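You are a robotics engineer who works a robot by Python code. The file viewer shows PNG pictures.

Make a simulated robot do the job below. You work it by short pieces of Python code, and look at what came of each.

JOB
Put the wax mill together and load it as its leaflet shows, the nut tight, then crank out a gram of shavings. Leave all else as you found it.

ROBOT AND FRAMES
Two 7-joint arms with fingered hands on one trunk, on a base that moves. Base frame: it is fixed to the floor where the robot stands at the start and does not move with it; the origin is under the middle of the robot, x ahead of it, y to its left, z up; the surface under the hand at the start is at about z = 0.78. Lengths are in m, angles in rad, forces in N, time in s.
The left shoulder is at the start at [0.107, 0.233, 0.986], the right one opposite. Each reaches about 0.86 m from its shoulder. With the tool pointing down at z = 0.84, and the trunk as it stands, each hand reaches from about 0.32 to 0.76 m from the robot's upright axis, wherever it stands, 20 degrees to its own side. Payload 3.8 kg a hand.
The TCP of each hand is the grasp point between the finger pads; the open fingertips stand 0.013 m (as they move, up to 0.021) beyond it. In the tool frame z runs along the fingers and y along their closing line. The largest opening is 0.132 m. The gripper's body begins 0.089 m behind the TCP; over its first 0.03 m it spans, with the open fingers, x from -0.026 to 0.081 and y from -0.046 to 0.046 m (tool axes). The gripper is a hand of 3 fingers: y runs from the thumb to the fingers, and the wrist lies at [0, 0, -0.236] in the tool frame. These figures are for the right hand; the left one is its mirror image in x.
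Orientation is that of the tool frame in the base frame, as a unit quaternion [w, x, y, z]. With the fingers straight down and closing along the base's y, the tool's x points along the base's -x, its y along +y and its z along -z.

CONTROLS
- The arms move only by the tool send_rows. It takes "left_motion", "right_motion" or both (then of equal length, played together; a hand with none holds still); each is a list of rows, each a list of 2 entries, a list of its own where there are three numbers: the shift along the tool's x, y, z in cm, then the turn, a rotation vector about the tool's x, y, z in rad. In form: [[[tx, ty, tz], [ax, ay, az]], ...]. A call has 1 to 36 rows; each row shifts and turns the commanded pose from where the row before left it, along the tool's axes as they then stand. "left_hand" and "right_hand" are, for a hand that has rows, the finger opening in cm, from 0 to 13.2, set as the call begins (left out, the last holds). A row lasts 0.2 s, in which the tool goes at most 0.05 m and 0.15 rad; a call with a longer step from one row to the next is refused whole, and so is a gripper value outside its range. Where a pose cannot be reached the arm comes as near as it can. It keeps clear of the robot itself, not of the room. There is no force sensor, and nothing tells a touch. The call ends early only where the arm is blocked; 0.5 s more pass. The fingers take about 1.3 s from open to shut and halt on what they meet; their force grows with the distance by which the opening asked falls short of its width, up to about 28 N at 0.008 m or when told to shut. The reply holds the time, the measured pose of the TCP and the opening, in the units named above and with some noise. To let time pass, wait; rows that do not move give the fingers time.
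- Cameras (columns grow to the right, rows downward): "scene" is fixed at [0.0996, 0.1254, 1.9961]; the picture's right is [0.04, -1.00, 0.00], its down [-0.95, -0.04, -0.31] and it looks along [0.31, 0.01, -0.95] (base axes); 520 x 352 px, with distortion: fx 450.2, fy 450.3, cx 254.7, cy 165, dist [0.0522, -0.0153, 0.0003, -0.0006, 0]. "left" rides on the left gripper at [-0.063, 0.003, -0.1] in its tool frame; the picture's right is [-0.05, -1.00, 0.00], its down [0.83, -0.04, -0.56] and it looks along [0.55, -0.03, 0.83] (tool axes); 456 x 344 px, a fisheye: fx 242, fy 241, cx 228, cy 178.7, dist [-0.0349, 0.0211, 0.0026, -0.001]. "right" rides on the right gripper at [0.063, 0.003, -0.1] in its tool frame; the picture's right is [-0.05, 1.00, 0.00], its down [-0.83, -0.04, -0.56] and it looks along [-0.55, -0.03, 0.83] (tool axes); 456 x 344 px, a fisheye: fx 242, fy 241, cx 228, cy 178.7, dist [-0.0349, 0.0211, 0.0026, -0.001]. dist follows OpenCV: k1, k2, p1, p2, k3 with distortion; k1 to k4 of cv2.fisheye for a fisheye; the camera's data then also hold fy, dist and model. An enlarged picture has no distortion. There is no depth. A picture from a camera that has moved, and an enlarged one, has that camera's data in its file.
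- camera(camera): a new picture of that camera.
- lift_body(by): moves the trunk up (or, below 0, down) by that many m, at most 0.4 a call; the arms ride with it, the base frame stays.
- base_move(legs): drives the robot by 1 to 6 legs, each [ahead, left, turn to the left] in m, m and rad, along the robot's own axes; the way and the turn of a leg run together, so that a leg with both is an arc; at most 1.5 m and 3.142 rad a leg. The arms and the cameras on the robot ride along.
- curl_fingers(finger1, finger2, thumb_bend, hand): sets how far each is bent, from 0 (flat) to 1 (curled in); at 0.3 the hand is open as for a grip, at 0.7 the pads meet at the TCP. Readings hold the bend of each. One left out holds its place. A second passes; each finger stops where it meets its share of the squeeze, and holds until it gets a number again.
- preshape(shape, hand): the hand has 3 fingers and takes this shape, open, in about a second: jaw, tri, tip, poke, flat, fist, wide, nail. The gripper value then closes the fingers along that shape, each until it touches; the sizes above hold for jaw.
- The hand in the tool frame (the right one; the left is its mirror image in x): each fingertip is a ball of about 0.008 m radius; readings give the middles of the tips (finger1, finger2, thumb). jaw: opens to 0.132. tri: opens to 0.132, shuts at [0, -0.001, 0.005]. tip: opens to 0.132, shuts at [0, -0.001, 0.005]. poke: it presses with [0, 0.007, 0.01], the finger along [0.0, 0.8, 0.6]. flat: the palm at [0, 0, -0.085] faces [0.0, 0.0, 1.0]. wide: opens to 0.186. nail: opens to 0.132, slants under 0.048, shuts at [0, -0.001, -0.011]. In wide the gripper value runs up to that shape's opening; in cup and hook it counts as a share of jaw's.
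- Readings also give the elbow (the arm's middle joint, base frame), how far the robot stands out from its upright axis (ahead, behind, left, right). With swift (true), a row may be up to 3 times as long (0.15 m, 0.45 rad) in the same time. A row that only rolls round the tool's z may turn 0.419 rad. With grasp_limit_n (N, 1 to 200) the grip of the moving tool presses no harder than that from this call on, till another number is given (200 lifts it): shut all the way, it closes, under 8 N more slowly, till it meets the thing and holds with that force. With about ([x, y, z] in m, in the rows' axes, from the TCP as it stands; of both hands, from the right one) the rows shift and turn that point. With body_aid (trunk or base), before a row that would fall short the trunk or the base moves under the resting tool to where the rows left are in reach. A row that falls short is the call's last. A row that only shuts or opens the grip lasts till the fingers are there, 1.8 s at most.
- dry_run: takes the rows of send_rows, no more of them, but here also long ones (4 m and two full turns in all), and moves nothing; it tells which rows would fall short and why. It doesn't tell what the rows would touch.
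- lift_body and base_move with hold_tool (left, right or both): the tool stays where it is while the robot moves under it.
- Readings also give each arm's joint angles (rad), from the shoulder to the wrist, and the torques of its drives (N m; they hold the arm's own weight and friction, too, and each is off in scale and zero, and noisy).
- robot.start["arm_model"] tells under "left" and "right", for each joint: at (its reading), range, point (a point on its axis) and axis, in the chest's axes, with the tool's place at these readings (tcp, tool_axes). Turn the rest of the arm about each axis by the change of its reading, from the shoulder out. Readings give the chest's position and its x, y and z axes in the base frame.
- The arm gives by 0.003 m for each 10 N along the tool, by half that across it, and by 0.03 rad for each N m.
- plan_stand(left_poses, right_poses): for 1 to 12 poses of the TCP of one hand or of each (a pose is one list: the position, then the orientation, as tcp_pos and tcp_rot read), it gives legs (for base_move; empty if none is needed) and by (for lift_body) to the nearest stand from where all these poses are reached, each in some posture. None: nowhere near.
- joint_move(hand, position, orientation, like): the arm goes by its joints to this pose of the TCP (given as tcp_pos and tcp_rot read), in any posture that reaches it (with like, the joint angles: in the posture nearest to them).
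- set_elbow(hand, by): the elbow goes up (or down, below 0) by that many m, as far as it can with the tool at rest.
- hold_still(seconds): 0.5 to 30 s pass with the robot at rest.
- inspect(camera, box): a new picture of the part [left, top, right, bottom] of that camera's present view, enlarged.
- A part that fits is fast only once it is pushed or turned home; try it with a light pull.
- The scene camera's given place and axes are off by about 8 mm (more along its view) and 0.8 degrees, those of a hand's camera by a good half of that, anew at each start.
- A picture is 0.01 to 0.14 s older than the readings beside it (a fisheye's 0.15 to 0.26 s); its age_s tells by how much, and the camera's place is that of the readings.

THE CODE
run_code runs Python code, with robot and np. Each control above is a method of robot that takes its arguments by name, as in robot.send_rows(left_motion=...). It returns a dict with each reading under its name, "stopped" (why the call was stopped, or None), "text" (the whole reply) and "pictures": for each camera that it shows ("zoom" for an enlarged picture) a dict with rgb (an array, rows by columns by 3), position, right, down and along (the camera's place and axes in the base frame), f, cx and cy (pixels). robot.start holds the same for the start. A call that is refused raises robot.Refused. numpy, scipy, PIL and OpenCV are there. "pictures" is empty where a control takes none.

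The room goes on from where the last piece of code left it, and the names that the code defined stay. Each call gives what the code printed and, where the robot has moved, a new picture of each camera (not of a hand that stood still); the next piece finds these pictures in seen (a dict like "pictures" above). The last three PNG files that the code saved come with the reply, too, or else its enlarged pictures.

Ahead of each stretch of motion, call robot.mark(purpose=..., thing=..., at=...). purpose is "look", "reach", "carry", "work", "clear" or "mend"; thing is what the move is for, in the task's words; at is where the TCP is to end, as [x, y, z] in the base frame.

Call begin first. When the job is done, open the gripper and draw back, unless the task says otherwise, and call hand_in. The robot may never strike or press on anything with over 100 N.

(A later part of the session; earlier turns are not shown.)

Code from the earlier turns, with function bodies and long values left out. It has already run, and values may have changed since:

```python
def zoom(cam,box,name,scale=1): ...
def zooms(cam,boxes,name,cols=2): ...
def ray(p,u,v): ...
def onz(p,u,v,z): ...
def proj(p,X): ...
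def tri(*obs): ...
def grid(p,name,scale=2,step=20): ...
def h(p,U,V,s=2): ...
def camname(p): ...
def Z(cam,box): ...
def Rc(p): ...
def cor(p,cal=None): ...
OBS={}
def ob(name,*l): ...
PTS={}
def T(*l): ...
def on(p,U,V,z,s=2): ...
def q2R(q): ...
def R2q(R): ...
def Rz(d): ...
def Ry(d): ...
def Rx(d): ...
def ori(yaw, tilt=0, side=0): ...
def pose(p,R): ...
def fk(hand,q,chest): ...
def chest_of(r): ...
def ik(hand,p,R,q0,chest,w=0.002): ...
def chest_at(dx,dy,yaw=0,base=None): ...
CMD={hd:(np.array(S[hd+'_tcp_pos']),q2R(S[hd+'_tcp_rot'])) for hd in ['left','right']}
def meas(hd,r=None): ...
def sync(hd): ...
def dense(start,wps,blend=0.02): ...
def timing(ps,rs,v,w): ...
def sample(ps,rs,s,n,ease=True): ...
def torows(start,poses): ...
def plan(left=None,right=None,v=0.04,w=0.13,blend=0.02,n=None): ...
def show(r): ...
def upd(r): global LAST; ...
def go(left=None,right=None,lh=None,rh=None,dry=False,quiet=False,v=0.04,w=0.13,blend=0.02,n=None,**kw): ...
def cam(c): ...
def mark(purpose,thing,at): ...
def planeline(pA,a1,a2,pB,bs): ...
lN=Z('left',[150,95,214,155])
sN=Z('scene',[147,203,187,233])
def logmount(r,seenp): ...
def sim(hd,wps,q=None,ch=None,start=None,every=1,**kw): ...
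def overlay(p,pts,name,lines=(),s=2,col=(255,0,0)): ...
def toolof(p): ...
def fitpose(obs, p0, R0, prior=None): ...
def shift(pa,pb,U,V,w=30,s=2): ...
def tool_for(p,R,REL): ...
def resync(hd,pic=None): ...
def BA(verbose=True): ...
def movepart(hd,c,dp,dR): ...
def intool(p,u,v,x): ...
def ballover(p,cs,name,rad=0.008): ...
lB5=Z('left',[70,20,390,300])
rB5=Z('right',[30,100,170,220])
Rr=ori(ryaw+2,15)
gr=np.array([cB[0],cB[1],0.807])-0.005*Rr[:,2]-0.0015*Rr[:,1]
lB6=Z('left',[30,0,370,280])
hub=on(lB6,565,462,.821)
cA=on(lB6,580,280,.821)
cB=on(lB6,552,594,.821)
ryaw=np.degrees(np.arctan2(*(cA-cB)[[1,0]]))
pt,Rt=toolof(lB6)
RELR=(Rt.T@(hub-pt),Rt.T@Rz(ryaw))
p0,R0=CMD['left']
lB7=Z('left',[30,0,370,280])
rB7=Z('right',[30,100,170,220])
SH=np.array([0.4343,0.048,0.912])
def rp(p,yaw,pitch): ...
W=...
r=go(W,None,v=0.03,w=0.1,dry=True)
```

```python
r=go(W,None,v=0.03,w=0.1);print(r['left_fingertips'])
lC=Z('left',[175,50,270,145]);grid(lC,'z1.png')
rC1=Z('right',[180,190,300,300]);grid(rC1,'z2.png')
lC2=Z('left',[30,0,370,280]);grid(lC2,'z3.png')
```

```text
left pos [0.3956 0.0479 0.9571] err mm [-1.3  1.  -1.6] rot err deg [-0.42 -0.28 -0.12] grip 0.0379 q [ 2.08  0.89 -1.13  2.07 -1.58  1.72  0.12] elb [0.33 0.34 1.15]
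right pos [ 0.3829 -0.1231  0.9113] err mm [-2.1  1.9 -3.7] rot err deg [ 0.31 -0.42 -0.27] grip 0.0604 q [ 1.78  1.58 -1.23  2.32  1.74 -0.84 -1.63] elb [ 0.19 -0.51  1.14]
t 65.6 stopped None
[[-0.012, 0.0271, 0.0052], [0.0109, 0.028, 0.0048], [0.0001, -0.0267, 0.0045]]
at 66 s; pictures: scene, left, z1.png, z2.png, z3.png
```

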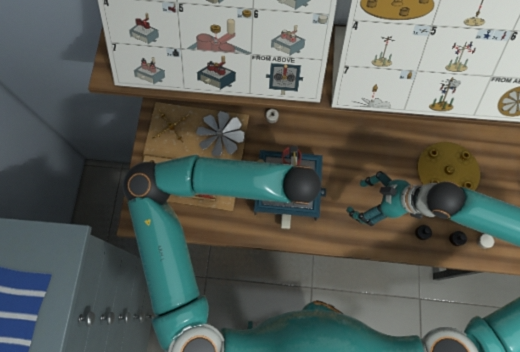

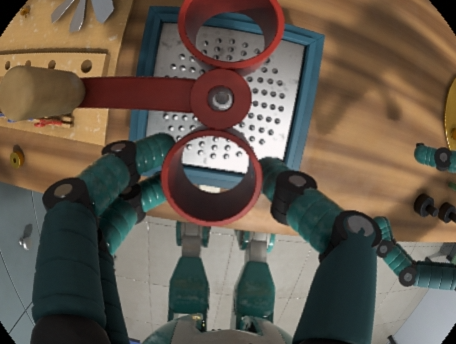

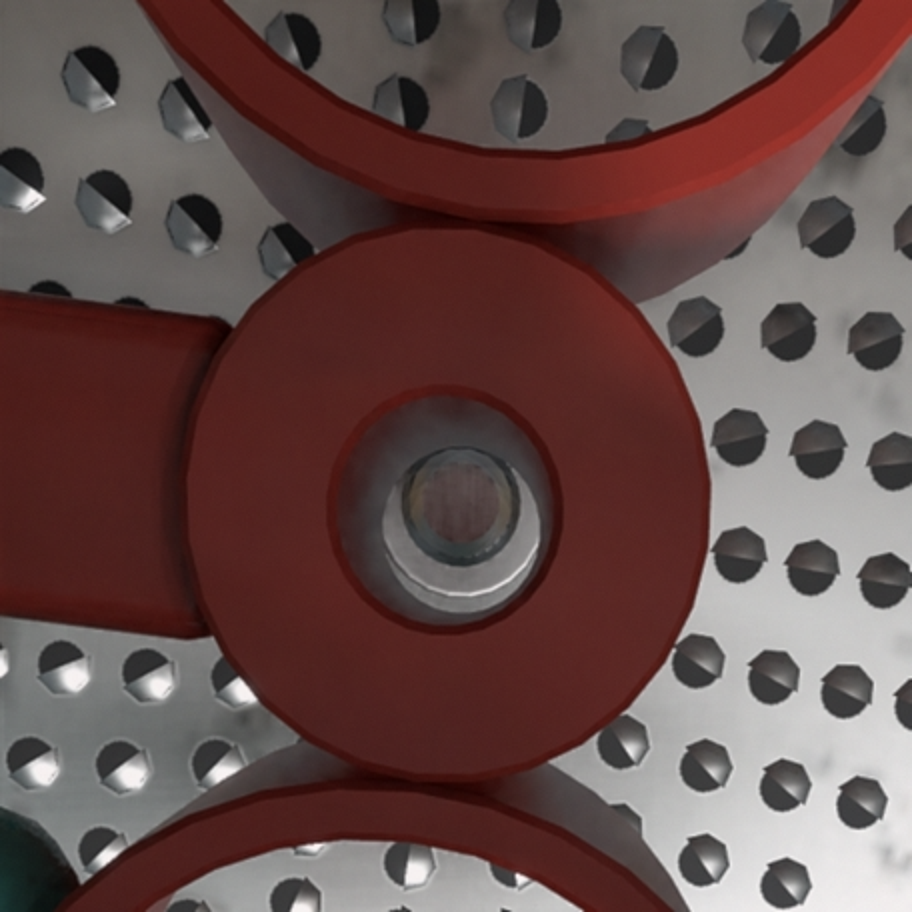

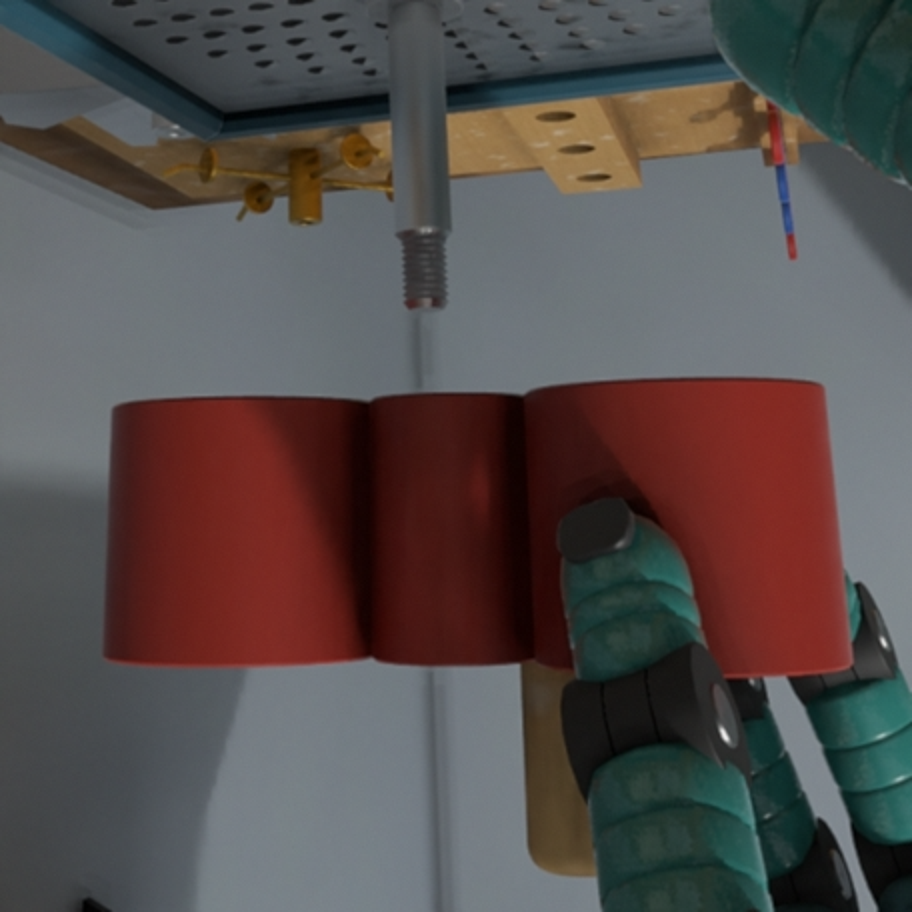

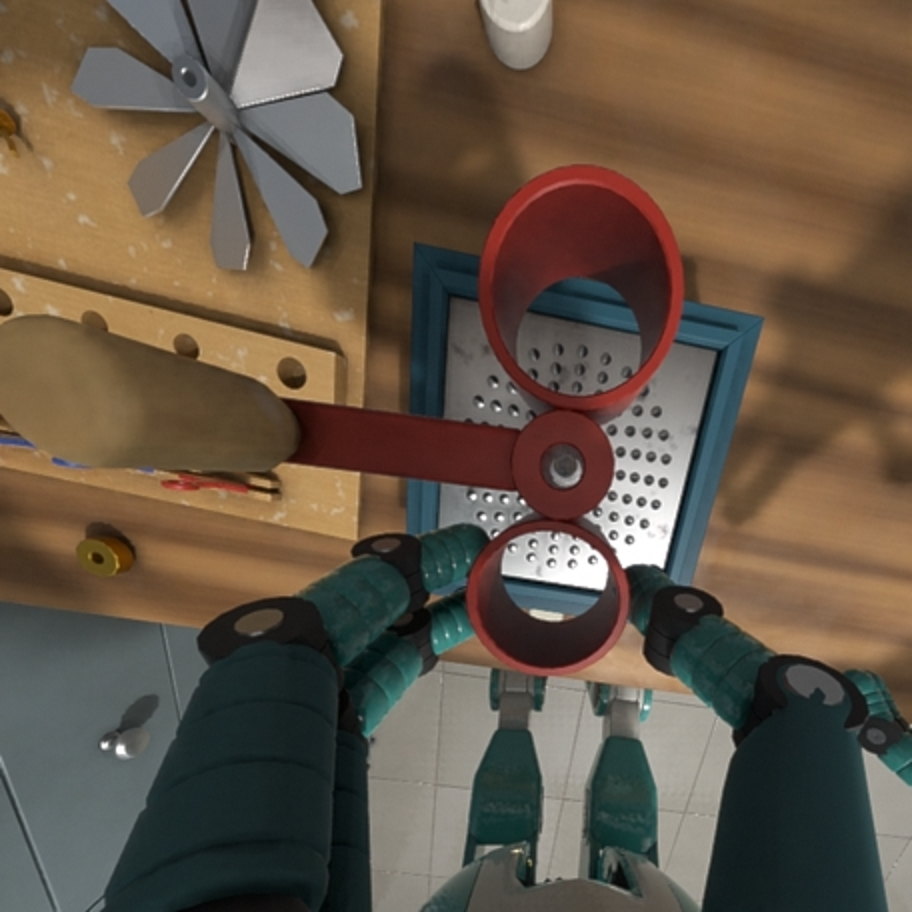

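```python
st=T((lC,461,503),(rC1,425,303));hb=T((lC,461,531),(rC1,447,399));ht=T((lC,447,509),(rC1,451,657))
print(st,hb,ht)
a1=on(lC,461,503,st[0][2]);a2=on(lC,461,531,hb[0][2]);a3=on(lC,447,509,ht[0][2]);print(a1,a2,a3)
print('offset',(a2-a1)*1000,(hb[0]-st[0])*1000,'axis',(a3-a2)/0.04,(ht[0]-hb[0])/0.04)
print('shaft axis',st[0]-T((lC,461,515),(rC1,416,3))[0])
```

```text
(array([0.4342, 0.0461, 0.9121]), [0.002, 0.002]) (array([0.4317, 0.0461, 0.9281]), [0.0014, 0.0014]) (array([0.433 , 0.0468, 0.9674]), [0.0016, 0.0016])
[0.4323 0.0467 0.9121] [0.4304 0.0465 0.9281] [0.4315 0.0473 0.9674]
offset [-1.9576 -0.2059 16.0076] [-2.5194  0.0077 16.0076] axis [0.0289 0.0191 0.9816] [0.0334 0.0173 0.9816]
shaft axis [ 0.0007 -0.      0.0539]
at 66 s; pictures: none, as the robot has not moved
```

```python
cb=np.array([0.4315,0.047,0.928]);dR=Ry(-1.7)@Rx(1.0);d=np.array([0.0021,0.0002,0])
W=[movepart('left',cb,d+[0,0,-0.008],dR),movepart('left',cb,d+[0,0,-0.024],dR)]
r=go(W,None,v=0.008,blend=0.003)
lC=Z('left',[175,50,270,145]);grid(lC,'z1.png')
rC1=Z('right',[180,165,300,275]);grid(rC1,'z2.png')
```

```text
left pos [0.3975 0.047  0.9327] err mm [-0.6  0.5 -1. ] rot err deg [-0.13  0.06  0.02] grip 0.0379 q [ 2.04  0.87 -1.2   2.1  -1.66  1.69  0.15] elb [0.34 0.34 1.14]
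right pos [ 0.3828 -0.123   0.9112] err mm [-2.2  2.  -3.8] rot err deg [ 0.25 -0.33 -0.25] grip 0.0604 q [ 1.76  1.57 -1.23  2.32  1.72 -0.83 -1.63] elb [ 0.19 -0.51  1.14]
t 67.0 stopped None
at 67 s; pictures: scene, left, z1.png, z2.png
```

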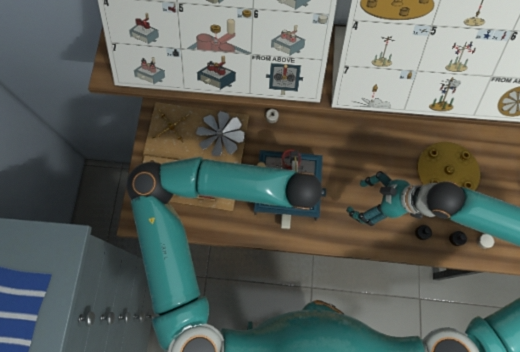

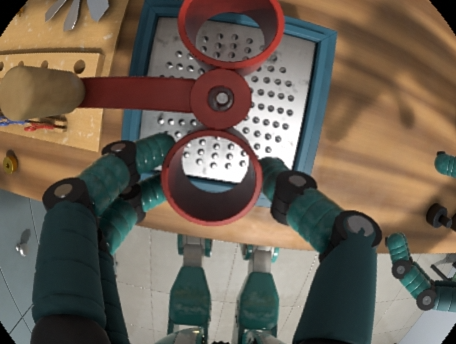

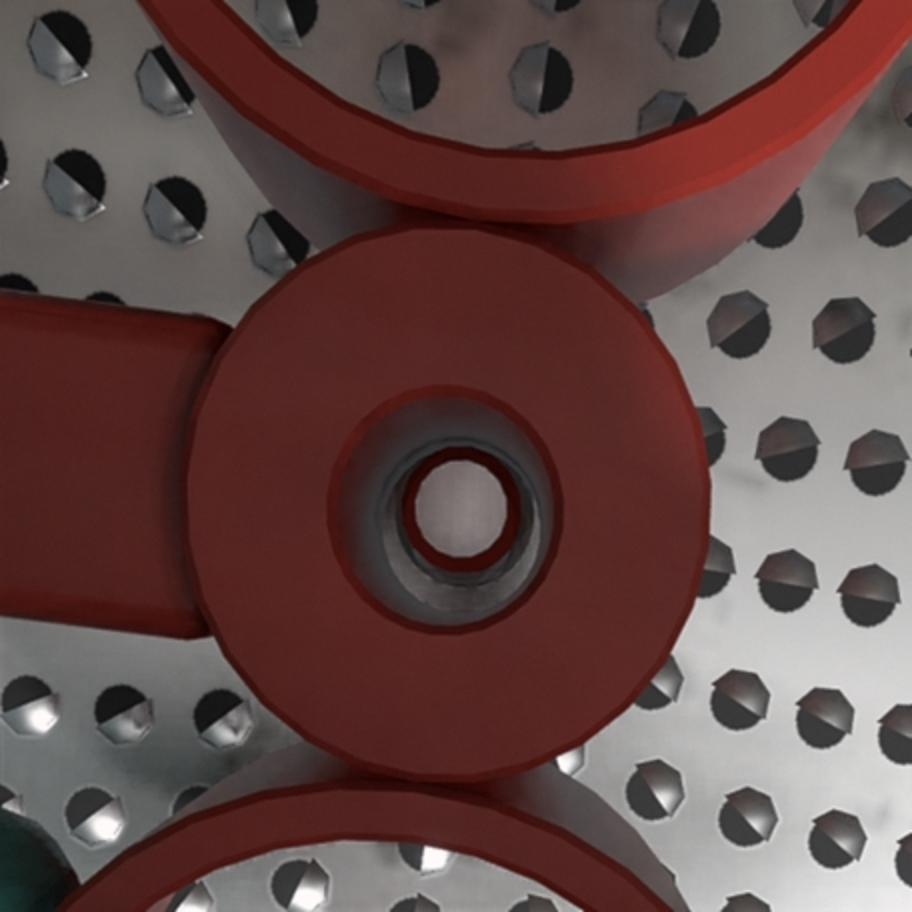

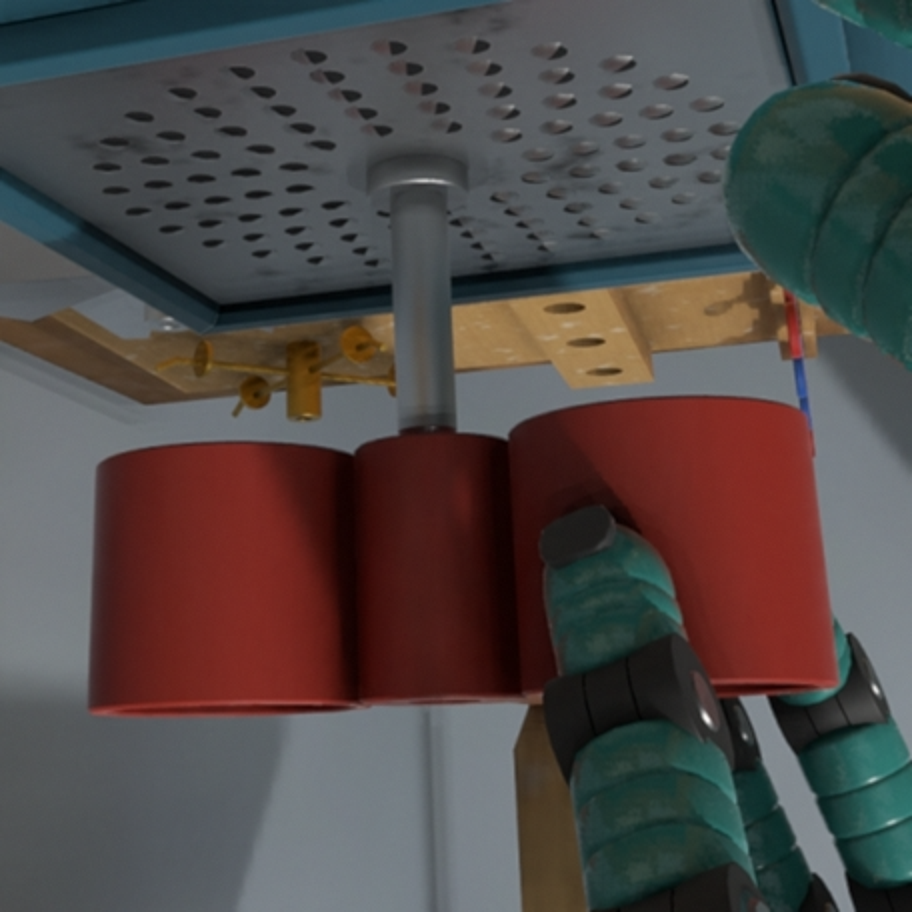

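```python
d=np.array([0.0011,-0.0002,0]);I3=np.eye(3)
W=[movepart('left',cb,d+[0,0,-0.002],I3),movepart('left',cb,d+[0,0,-0.046],I3)]
r=go(W,None,v=0.008,blend=0.002);print(r['left_fingertips'])
lC=Z('left',[175,50,270,145]);grid(lC,'z1.png')
rC1=Z('right',[180,150,300,260]);grid(rC1,'z2.png')
```

```text
left pos [0.3981 0.0464 0.8869] err mm [-1.1  0.1 -0.8] rot err deg [-0.13  0.06  0.02] grip 0.0379 q [ 1.96  0.85 -1.25  2.11 -1.77  1.64  0.17] elb [0.34 0.34 1.11]
right pos [ 0.3828 -0.123   0.9114] err mm [-2.2  2.  -3.6] rot err deg [ 0.25 -0.33 -0.25] grip 0.0604 q [ 1.77  1.57 -1.23  2.32  1.73 -0.83 -1.63] elb [ 0.19 -0.51  1.14]
t 68.9 stopped None
[[-0.012, 0.0271, 0.0052], [0.0109, 0.028, 0.0048], [0.0001, -0.0267, 0.0045]]
at 69 s; pictures: scene, left, z1.png, z2.png
```

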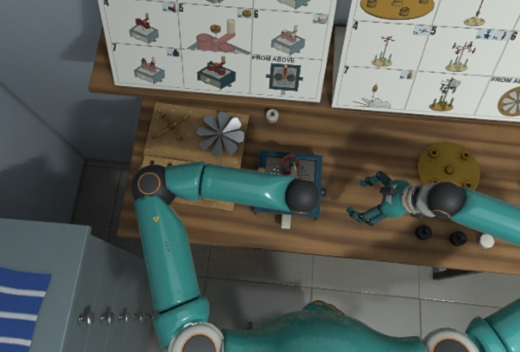

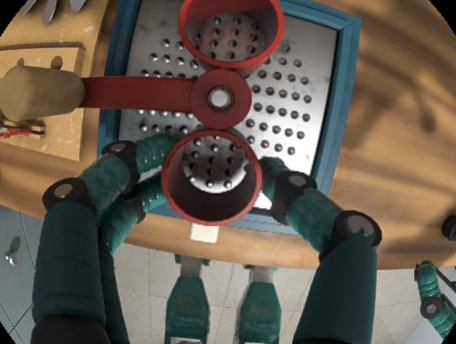

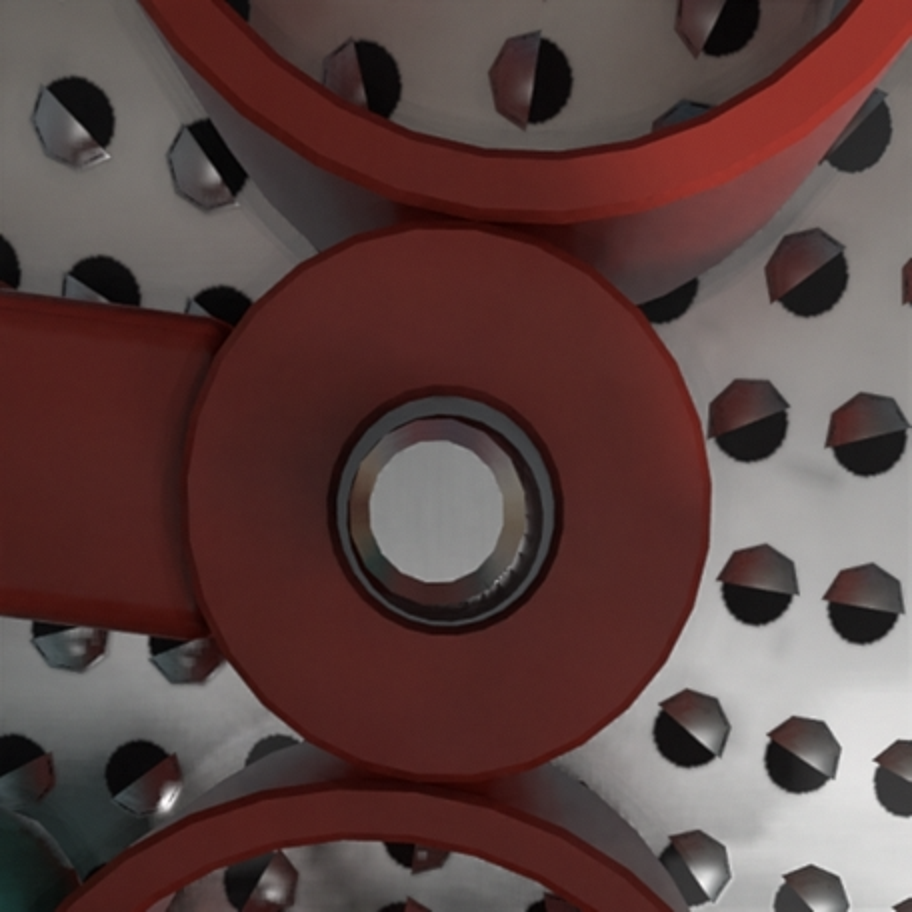

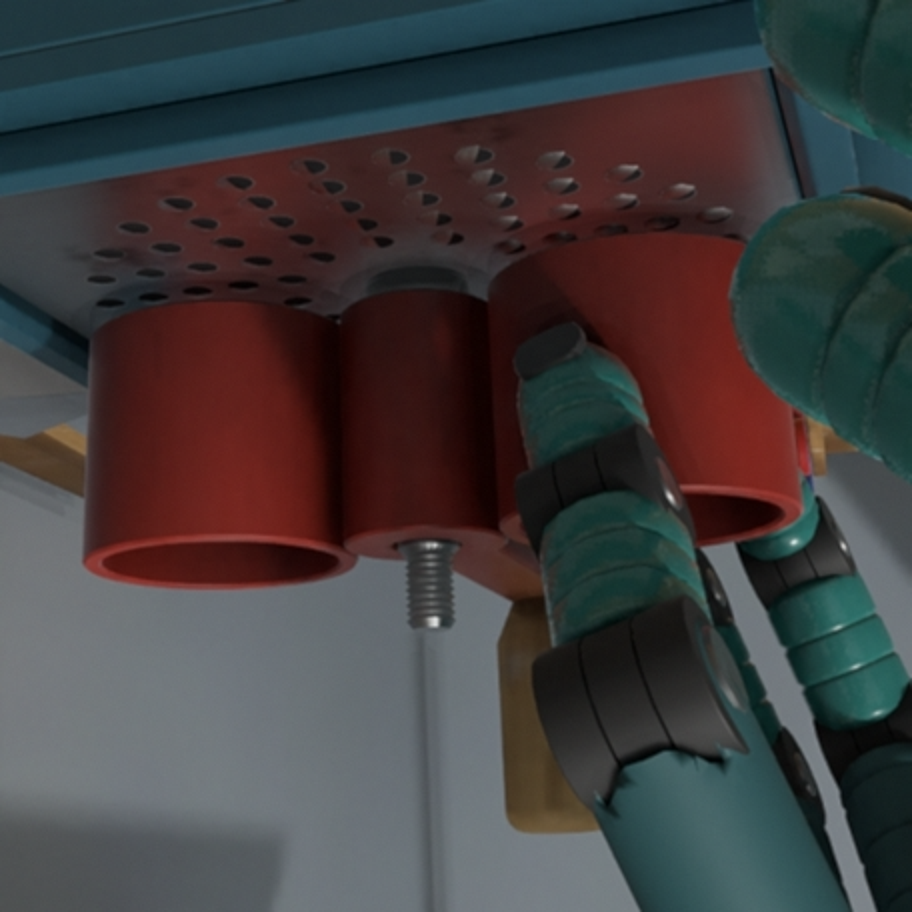

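```python
ob('nut',(lC2,97,557))
print(tri(*[(cor(p),u,v) for p,u,v in OBS['nut']]))
p0,R0=CMD['left']
r=go([(p0+[0,0,-0.0012],R0)],None,quiet=True)
mark('clear','rotor',p0+[-0.015,0,0.06])
r=go([(p0+[0,0,-0.0012],R0)],None,lh=6.5,n=2,quiet=True,grasp_limit_n=200)
NUT=np.array([0.3395,0.3755,0.7955])
mark('reach','nut',NUT)
Rn=ori(0)
W=[(p0+[-0.012,0,0.05],R0),([0.36,0.14,0.945],ori(0,8)),([NUT[0],NUT[1]-0.04,0.90],Rn),([NUT[0],NUT[1]-0.0015,0.835],Rn)]
sim('left',W,every=3)
r=go(W,None,blend=0.018)
lN2=Z('left',[160,60,290,190]);grid(lN2,'z1.png')
rC2=Z('right',[180,150,300,260]);grid(rC2,'z2.png')
sC2=Z('scene',[243,140,338,225]);grid(sC2,'z3.png')
```

```text
(array([0.3387, 0.3743, 0.7961]), [0.0017, 0.0018, 0.0012])
   [0.395 0.046 0.906] 0.0 [ 1.99  0.86 -1.23  2.12 -1.72  1.67  0.17] elb [0.34 0.34 1.12] wr [0.33 0.04 1.13] shelf 0.177
   [0.362 0.134 0.944] 0.0 [ 1.95  1.18 -1.08  2.25 -1.45  1.67 -0.04] elb [0.29 0.43 1.14] wr [0.33 0.13 1.18] shelf 0.183
   [0.349 0.249 0.92 ] 0.0 [ 1.77  1.57 -1.05  2.3  -1.38  1.56 -0.4 ] elb [0.19 0.51 1.14] wr [0.33 0.25 1.16] shelf 0.182
   [0.34  0.351 0.874] 0.0 [ 1.59  1.84 -1.15  2.22 -1.39  1.39 -0.78] elb [0.11 0.54 1.16] wr [0.34 0.35 1.11] shelf 0.187
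   [0.34  0.374 0.835] 0.0 [ 1.51  1.86 -1.22  2.19 -1.46  1.27 -0.84] elb [0.11 0.54 1.16] wr [0.34 0.37 1.07] shelf 0.199
left pos [0.3404 0.374  0.8317] err mm [ 0.9  0.  -3.3] rot err deg [-0.23  0.11 -0.23] grip 0.0645 q [ 1.44  1.86 -1.13  2.19 -1.45  1.28 -0.85] elb [0.11 0.54 1.15]
right pos [ 0.3828 -0.1231  0.9114] err mm [-2.2  1.9 -3.6] rot err deg [ 0.32 -0.23 -0.29] grip 0.0604 q [ 1.78  1.57 -1.23  2.32  1.73 -0.83 -1.63] elb [ 0.19 -0.51  1.14]
t 73.5 stopped None
at 74 s; pictures: scene, left, z1.png, z2.png, z3.png
```

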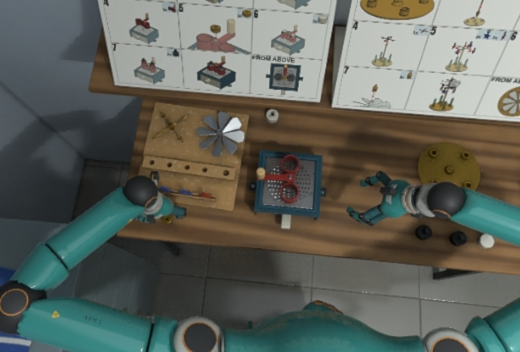

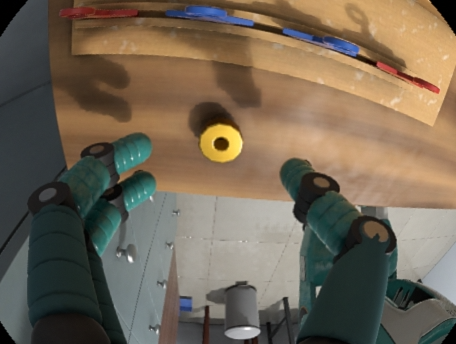

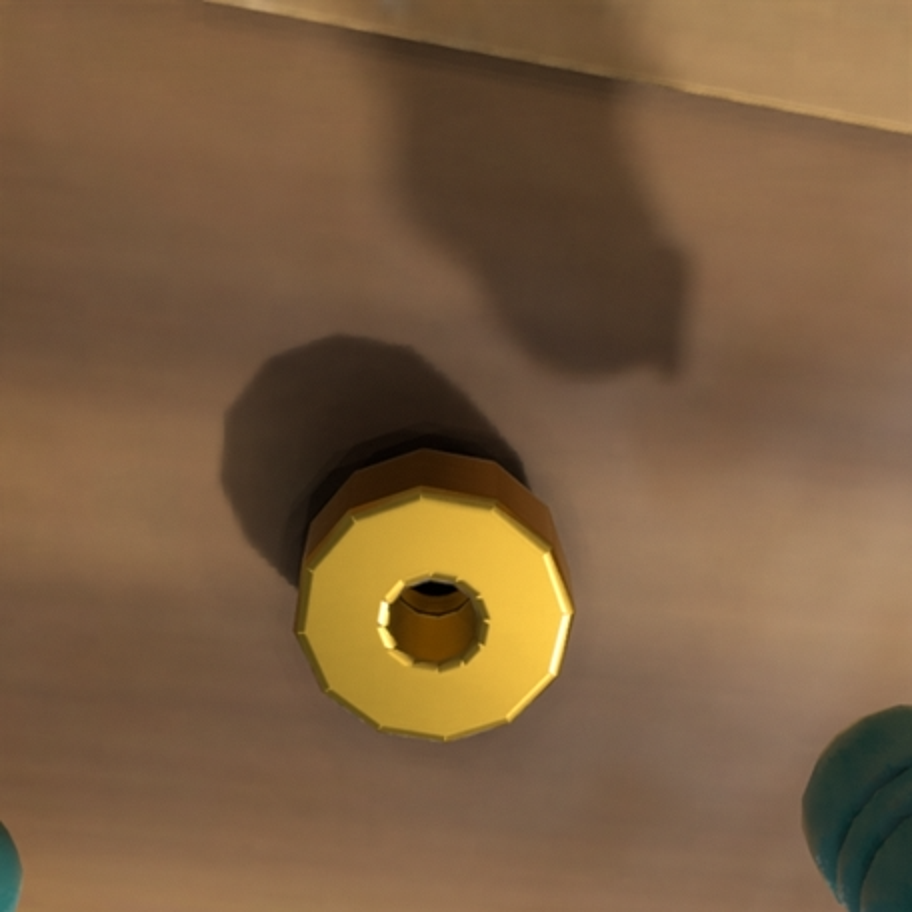

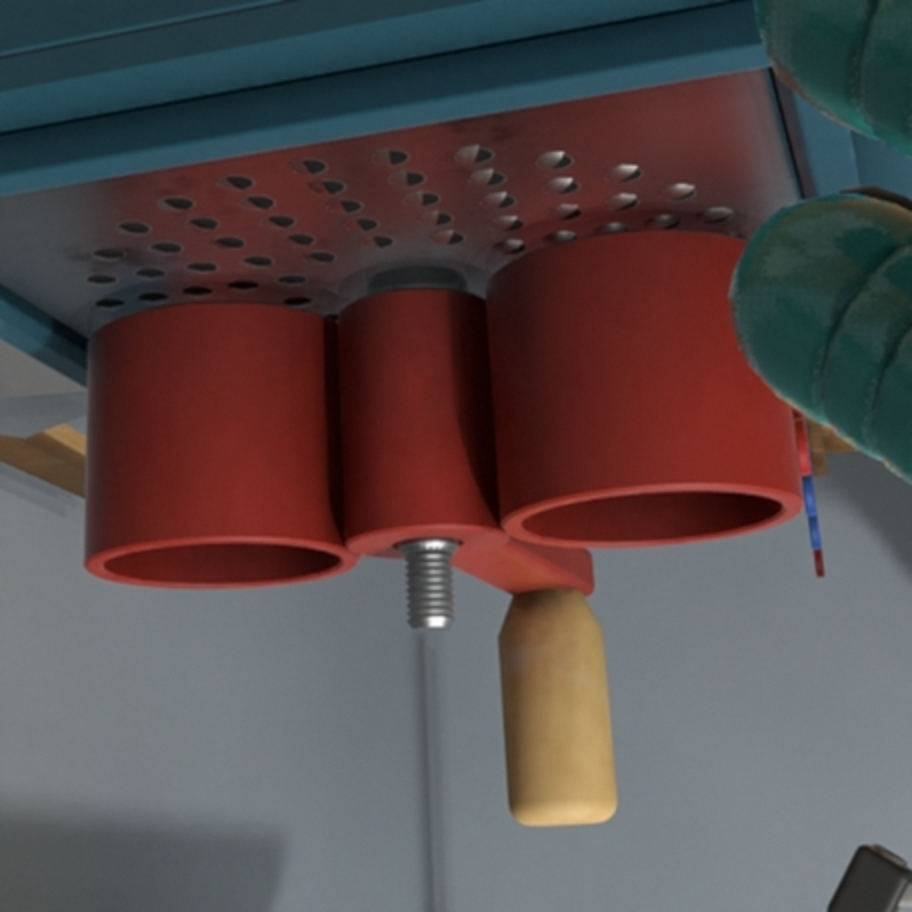

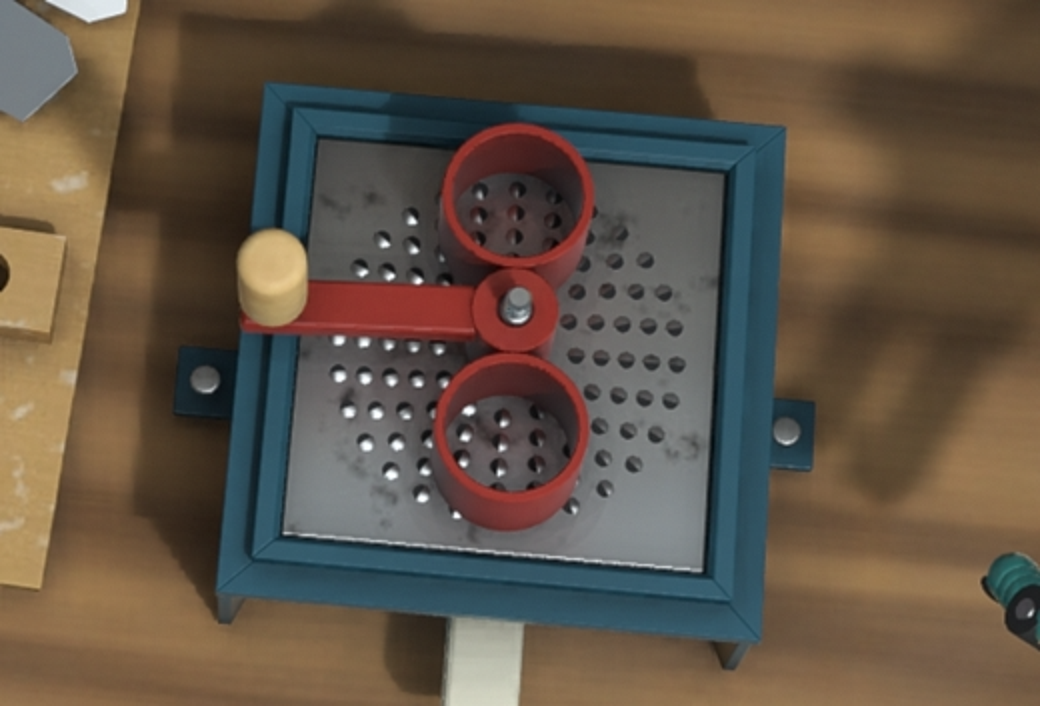

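```python
ob('nut',(lN2,434,621))
ob('h_FL',(lC2,416,242));ob('h_FR',(lC2,763,316))
BA(False)
print(PTS['nut'],tri(*[(cor(p),u,v) for p,u,v in OBS['nut']]))
for z in [0.794,0.7955,0.797,0.799]:
    c=on(lN2,434,621,z);D=np.linalg.norm(on(lN2,295,631,z-.0007)-on(lN2,575,612,z-.0007));e=on(lN2,421,486,z-.0007)
    o,dd=ray(cor(lN2),*h(lN2,421,449)[1:]);zb=(o+dd*(e[0]-o[0])/dd[0])[2]
    print(z,c,on(lN,485,495,z),on(sN,508,364,z),round(D,4),round(zb,4))
print(toolof(lN2)[0])
print('board corner etc',on(lN2,600,85,0.7815))
```

```text
{'scene': array([ 0.0067, -0.0012,  0.0007,  0.0031, -0.004 ,  0.0086]), 'left': array([ 0.0049, -0.0013,  0.0002, -0.002 ,  0.0047,  0.001 ]), 'right': array([ 0.0038, -0.0011,  0.0081,  0.0067,  0.0085, -0.0023])} 148.57384697359367
[0.3396 0.3719 0.7982] (array([0.3394, 0.3728, 0.7975]), [0.0011, 0.0031, 0.001, 0.0017])
0.794 [0.3378 0.3711 0.794 ] [0.3384 0.3766 0.794 ] [0.3404 0.3725 0.794 ] 0.0286 0.7829
0.7955 [0.3386 0.3711 0.7955] [0.339  0.3763 0.7955] [0.3401 0.3722 0.7955] 0.0283 0.7845
0.797 [0.3393 0.3711 0.797 ] [0.3396 0.376  0.797 ] [0.3398 0.3719 0.797 ] 0.028 0.7862
0.799 [0.3403 0.3711 0.799 ] [0.3404 0.3757 0.799 ] [0.3394 0.3714 0.799 ] 0.0276 0.7883
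[0.3404 0.3725 0.833 ]
board corner etc [0.3858 0.3578 0.7815]
at 74 s; pictures: none, as the robot has not moved
```

```python
resync('left',lN2)
gn=np.array([0.3394,0.3697,0.7973])
r=go([(gn+[0,0,0.015],Rn),(gn,Rn)],None,v=0.012,blend=0.005,lh=4.8)
lN3=Z('left',[140,90,300,250]);grid(lN3,'z1.png')
pt,Rt=toolof(lN3);print(pt,Rt.T@(on(lN3,456,456,0.797)-pt))
_=overlay(lN3,[pt+Rt@np.array(t) for t in [[0,0.0015,0.0003]]+r['left_fingertips']],'z1.png')
```

```text
left pos [0.3396 0.3711 0.7963] err mm [ 0.2  1.4 -1. ] rot err deg [-0.23  0.11  0.34] grip 0.0466 q [ 1.38  1.81 -1.17  2.19 -1.54  1.21 -0.8 ] elb [0.12 0.54 1.14]
right pos [ 0.3828 -0.123   0.9114] err mm [-2.2  2.  -3.6] rot err deg [ 0.34 -0.26 -0.22] grip 0.0604 q [ 1.78  1.57 -1.23  2.32  1.73 -0.83 -1.63] elb [ 0.19 -0.51  1.14]
t 74.6 stopped None
[0.3399 0.3704 0.7963] [-0.0036 -0.0007 -0.0007]
at 75 s; pictures: scene, left, z1.png
```

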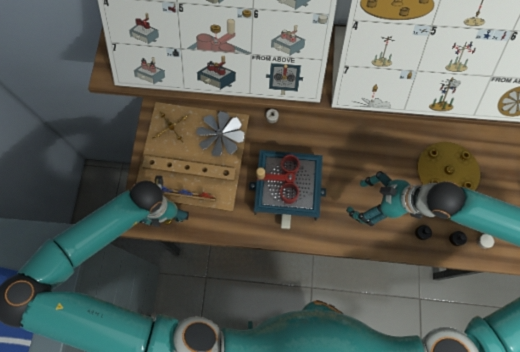

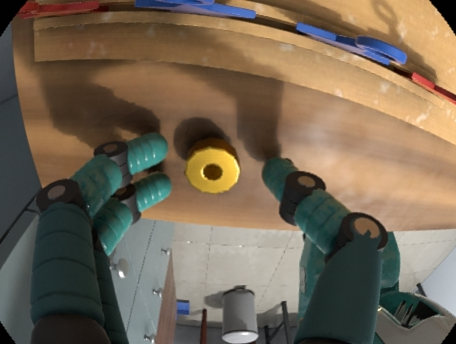

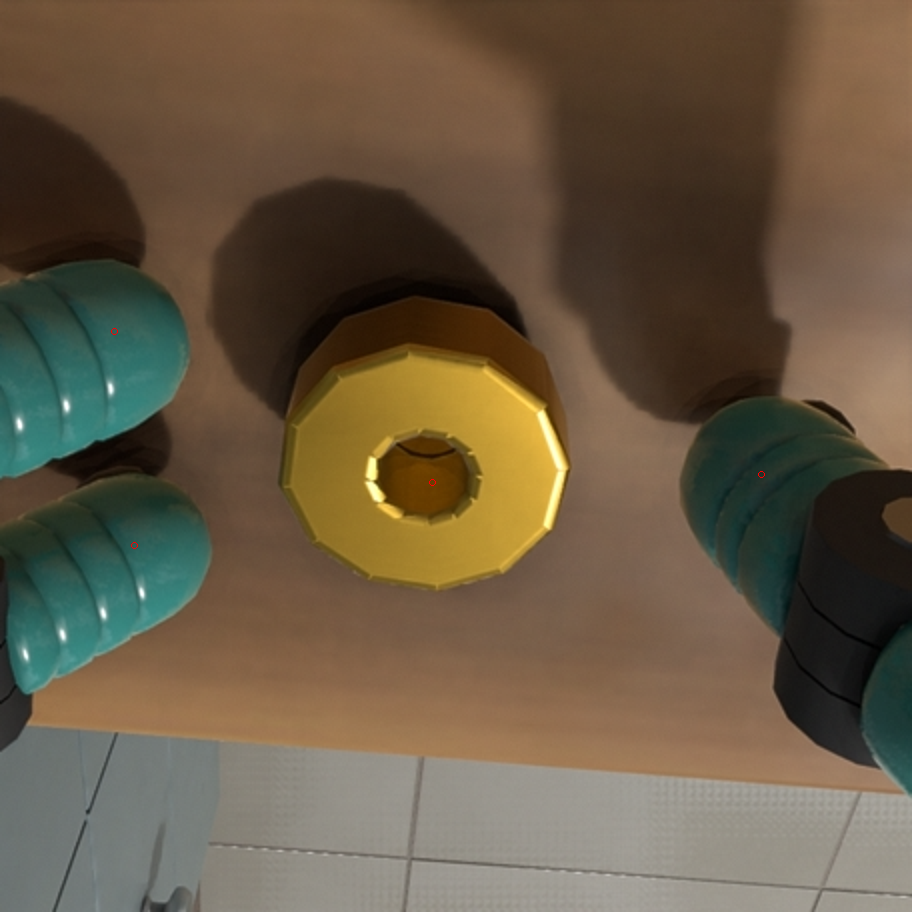

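```python
p0,R0=CMD['left']
r=go([(p0+[0.0003,0.0005,0.0005],R0)],None,lh=0,grasp_limit_n=10,n=1,quiet=True)
r=go([CMD['left']],None,lh=0);print(r['left_fingertips'],r['left_bend'])
lN4=Z('left',[140,90,300,250]);grid(lN4,'z1.png')
mark('carry','nut',[SH[0],SH[1],0.927])
r=go([(p0+[0,0,0.03],R0)],None,v=0.01);print(r['left_fingertips'],r['left_bend'])
lN5=Z('left',[140,90,300,250]);grid(lN5,'z2.png')
```

```text
left pos [0.3397 0.3719 0.7963] err mm [-0.   1.7 -1.5] rot err deg [-0.23  0.11  0.34] grip 0.0205 q [ 1.38  1.81 -1.17  2.19 -1.54  1.2  -0.81] elb [0.12 0.54 1.14]
right pos [ 0.3828 -0.123   0.9113] err mm [-2.2  2.  -3.7] rot err deg [ 0.31 -0.42 -0.27] grip 0.0604 q [ 1.78  1.57 -1.23  2.32  1.73 -0.83 -1.63] elb [ 0.19 -0.51  1.14]
t 77.0 stopped None
[[-0.0122, 0.0178, 0.0057], [0.0123, 0.0157, 0.0051], [0.0003, -0.0191, 0.0031]] [0.64, 0.65, 0.63]
left pos [0.3395 0.3702 0.8247] err mm [ 0.1  0.5 -2.6] rot err deg [-0.23  0.11  0.23] grip 0.0199 q [ 1.42  1.84 -1.12  2.2  -1.47  1.26 -0.82] elb [0.11 0.54 1.15]
right pos [ 0.3829 -0.123   0.9113] err mm [-2.1  2.  -3.7] rot err deg [ 0.4  -0.35 -0.24] grip 0.0604 q [ 1.78  1.57 -1.23  2.32  1.73 -0.83 -1.63] elb [ 0.19 -0.51  1.14]
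t 78.1 stopped None
[[-0.0122, 0.0178, 0.0057], [0.0123, 0.0157, 0.0042], [0.0003, -0.0191, 0.0031]] [0.64, 0.66, 0.64]
at 78 s; pictures: scene, left, z1.png, z2.png
```

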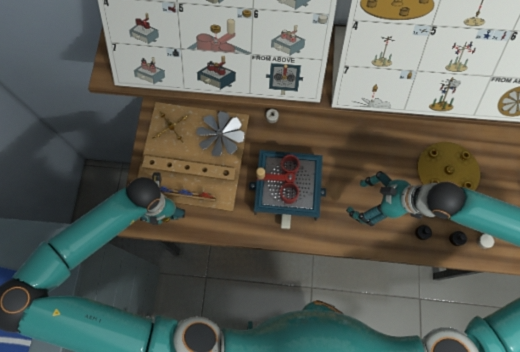

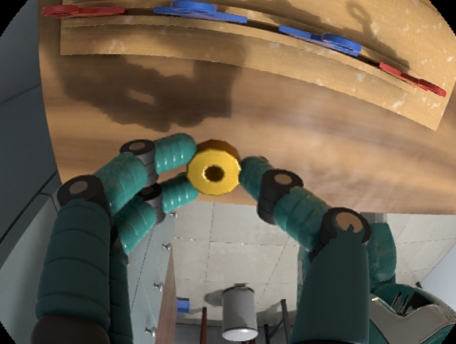

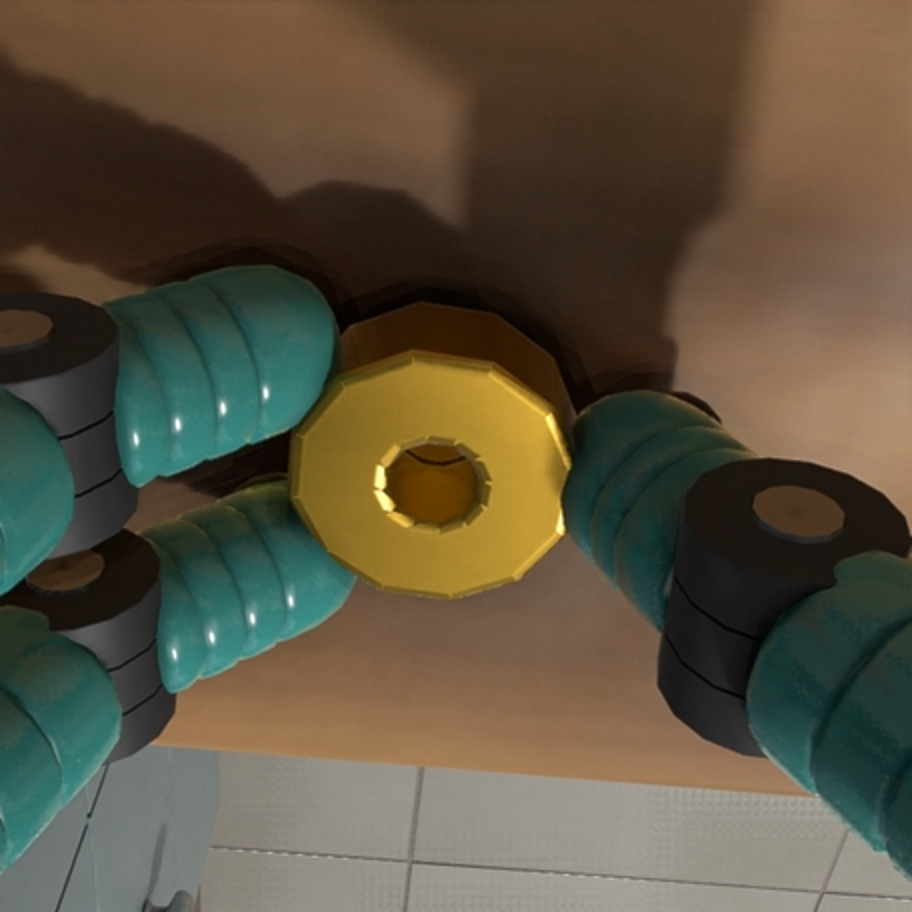

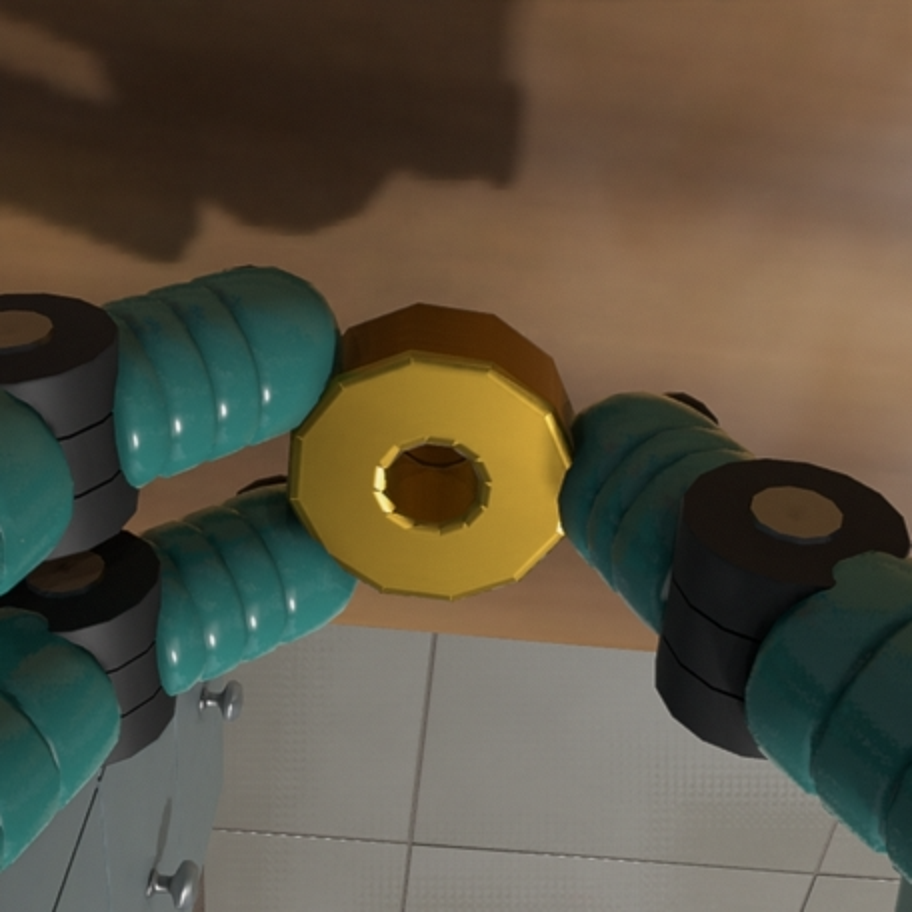

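```python
pt,Rt=toolof(lN4);nt=on(lN4,433,484,0.797);RELN=(Rt.T@(nt-pt),Rt.T@Rz(0));print(RELN[0])
resync('left',lN5)
def npose(p,yaw): return tool_for(p,Rz(yaw),RELN)
W=[npose([0.345,0.32,0.90],15),npose([0.375,0.14,0.965],60),npose([0.425,0.058,0.965],88),npose([SH[0],SH[1],0.9505],95)]
sim('left',W,every=2)
r=go(W,None,dry=True)
if 'every row' in r['text']:
    r=go(W,None)
    lN6=Z('left',[160,100,270,210]);grid(lN6,'z1.png')
    rN6=Z('right',[195,195,285,285]);grid(rN6,'z2.png')
```

```text
[-0.0003  0.0014 -0.0005]
   [0.341 0.359 0.843] 0.0 [ 1.45  1.84 -1.09  2.21 -1.44  1.32 -0.74] elb [0.11 0.54 1.15] wr [0.34 0.36 1.08] shelf 0.195
   [0.346 0.313 0.9  ] 0.0 [ 1.61  1.74 -1.    2.23 -1.35  1.51 -0.36] elb [0.14 0.53 1.15] wr [0.35 0.31 1.14] shelf 0.175
   [0.356 0.257 0.922] 0.0 [ 1.74  1.56 -1.    2.22 -1.33  1.62  0.07] elb [0.2  0.51 1.13] wr [0.36 0.26 1.16] shelf 0.162
   [0.365 0.2   0.942] 0.0 [ 1.86  1.37 -1.03  2.16 -1.31  1.69  0.47] elb [0.25 0.47 1.13] wr [0.36 0.2  1.18] shelf 0.149
   [0.376 0.145 0.962] 0.0 [ 1.98  1.18 -1.07  2.07 -1.3   1.73  0.83] elb [0.29 0.43 1.14] wr [0.38 0.14 1.2 ] shelf 0.135
   [0.399 0.102 0.964] 0.0 [ 2.04  1.04 -1.12  1.93 -1.33  1.73  1.09] elb [0.32 0.38 1.15] wr [0.4 0.1 1.2] shelf 0.11
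   [0.424 0.062 0.963] 0.0 [ 2.09  0.9  -1.17  1.77 -1.36  1.72  1.31] elb [0.33 0.34 1.15] wr [0.42 0.06 1.2 ] shelf 0.082
   [0.436 0.048 0.95 ] 0.0 [ 2.08  0.85 -1.2   1.71 -1.39  1.7   1.43] elb [0.34 0.33 1.14] wr [0.44 0.05 1.19] shelf 0.07
15 rows every row is in reach
left fingertips at the last pose, as now bent (base frame): [[0.415, 0.059, 0.942], [0.42, 0.035, 0.943], [0.453, 0.05, 0.943]]
left pos [0.4345 0.0486 0.9466] err mm [-1.2  0.8 -3.4] rot err deg [ 0.35 -0.06 -0.26] grip 0.0194 q [ 2.1   0.86 -1.23  1.72 -1.38  1.68  1.43] elb [0.34 0.33 1.15]
right pos [ 0.3828 -0.123   0.9114] err mm [-2.2  2.  -3.6] rot err deg [ 0.34 -0.26 -0.22] grip 0.0604 q [ 1.78  1.58 -1.23  2.32  1.74 -0.84 -1.63] elb [ 0.19 -0.51  1.13]
t 81.6 stopped None
at 82 s; pictures: scene, left, z1.png, z2.png
```

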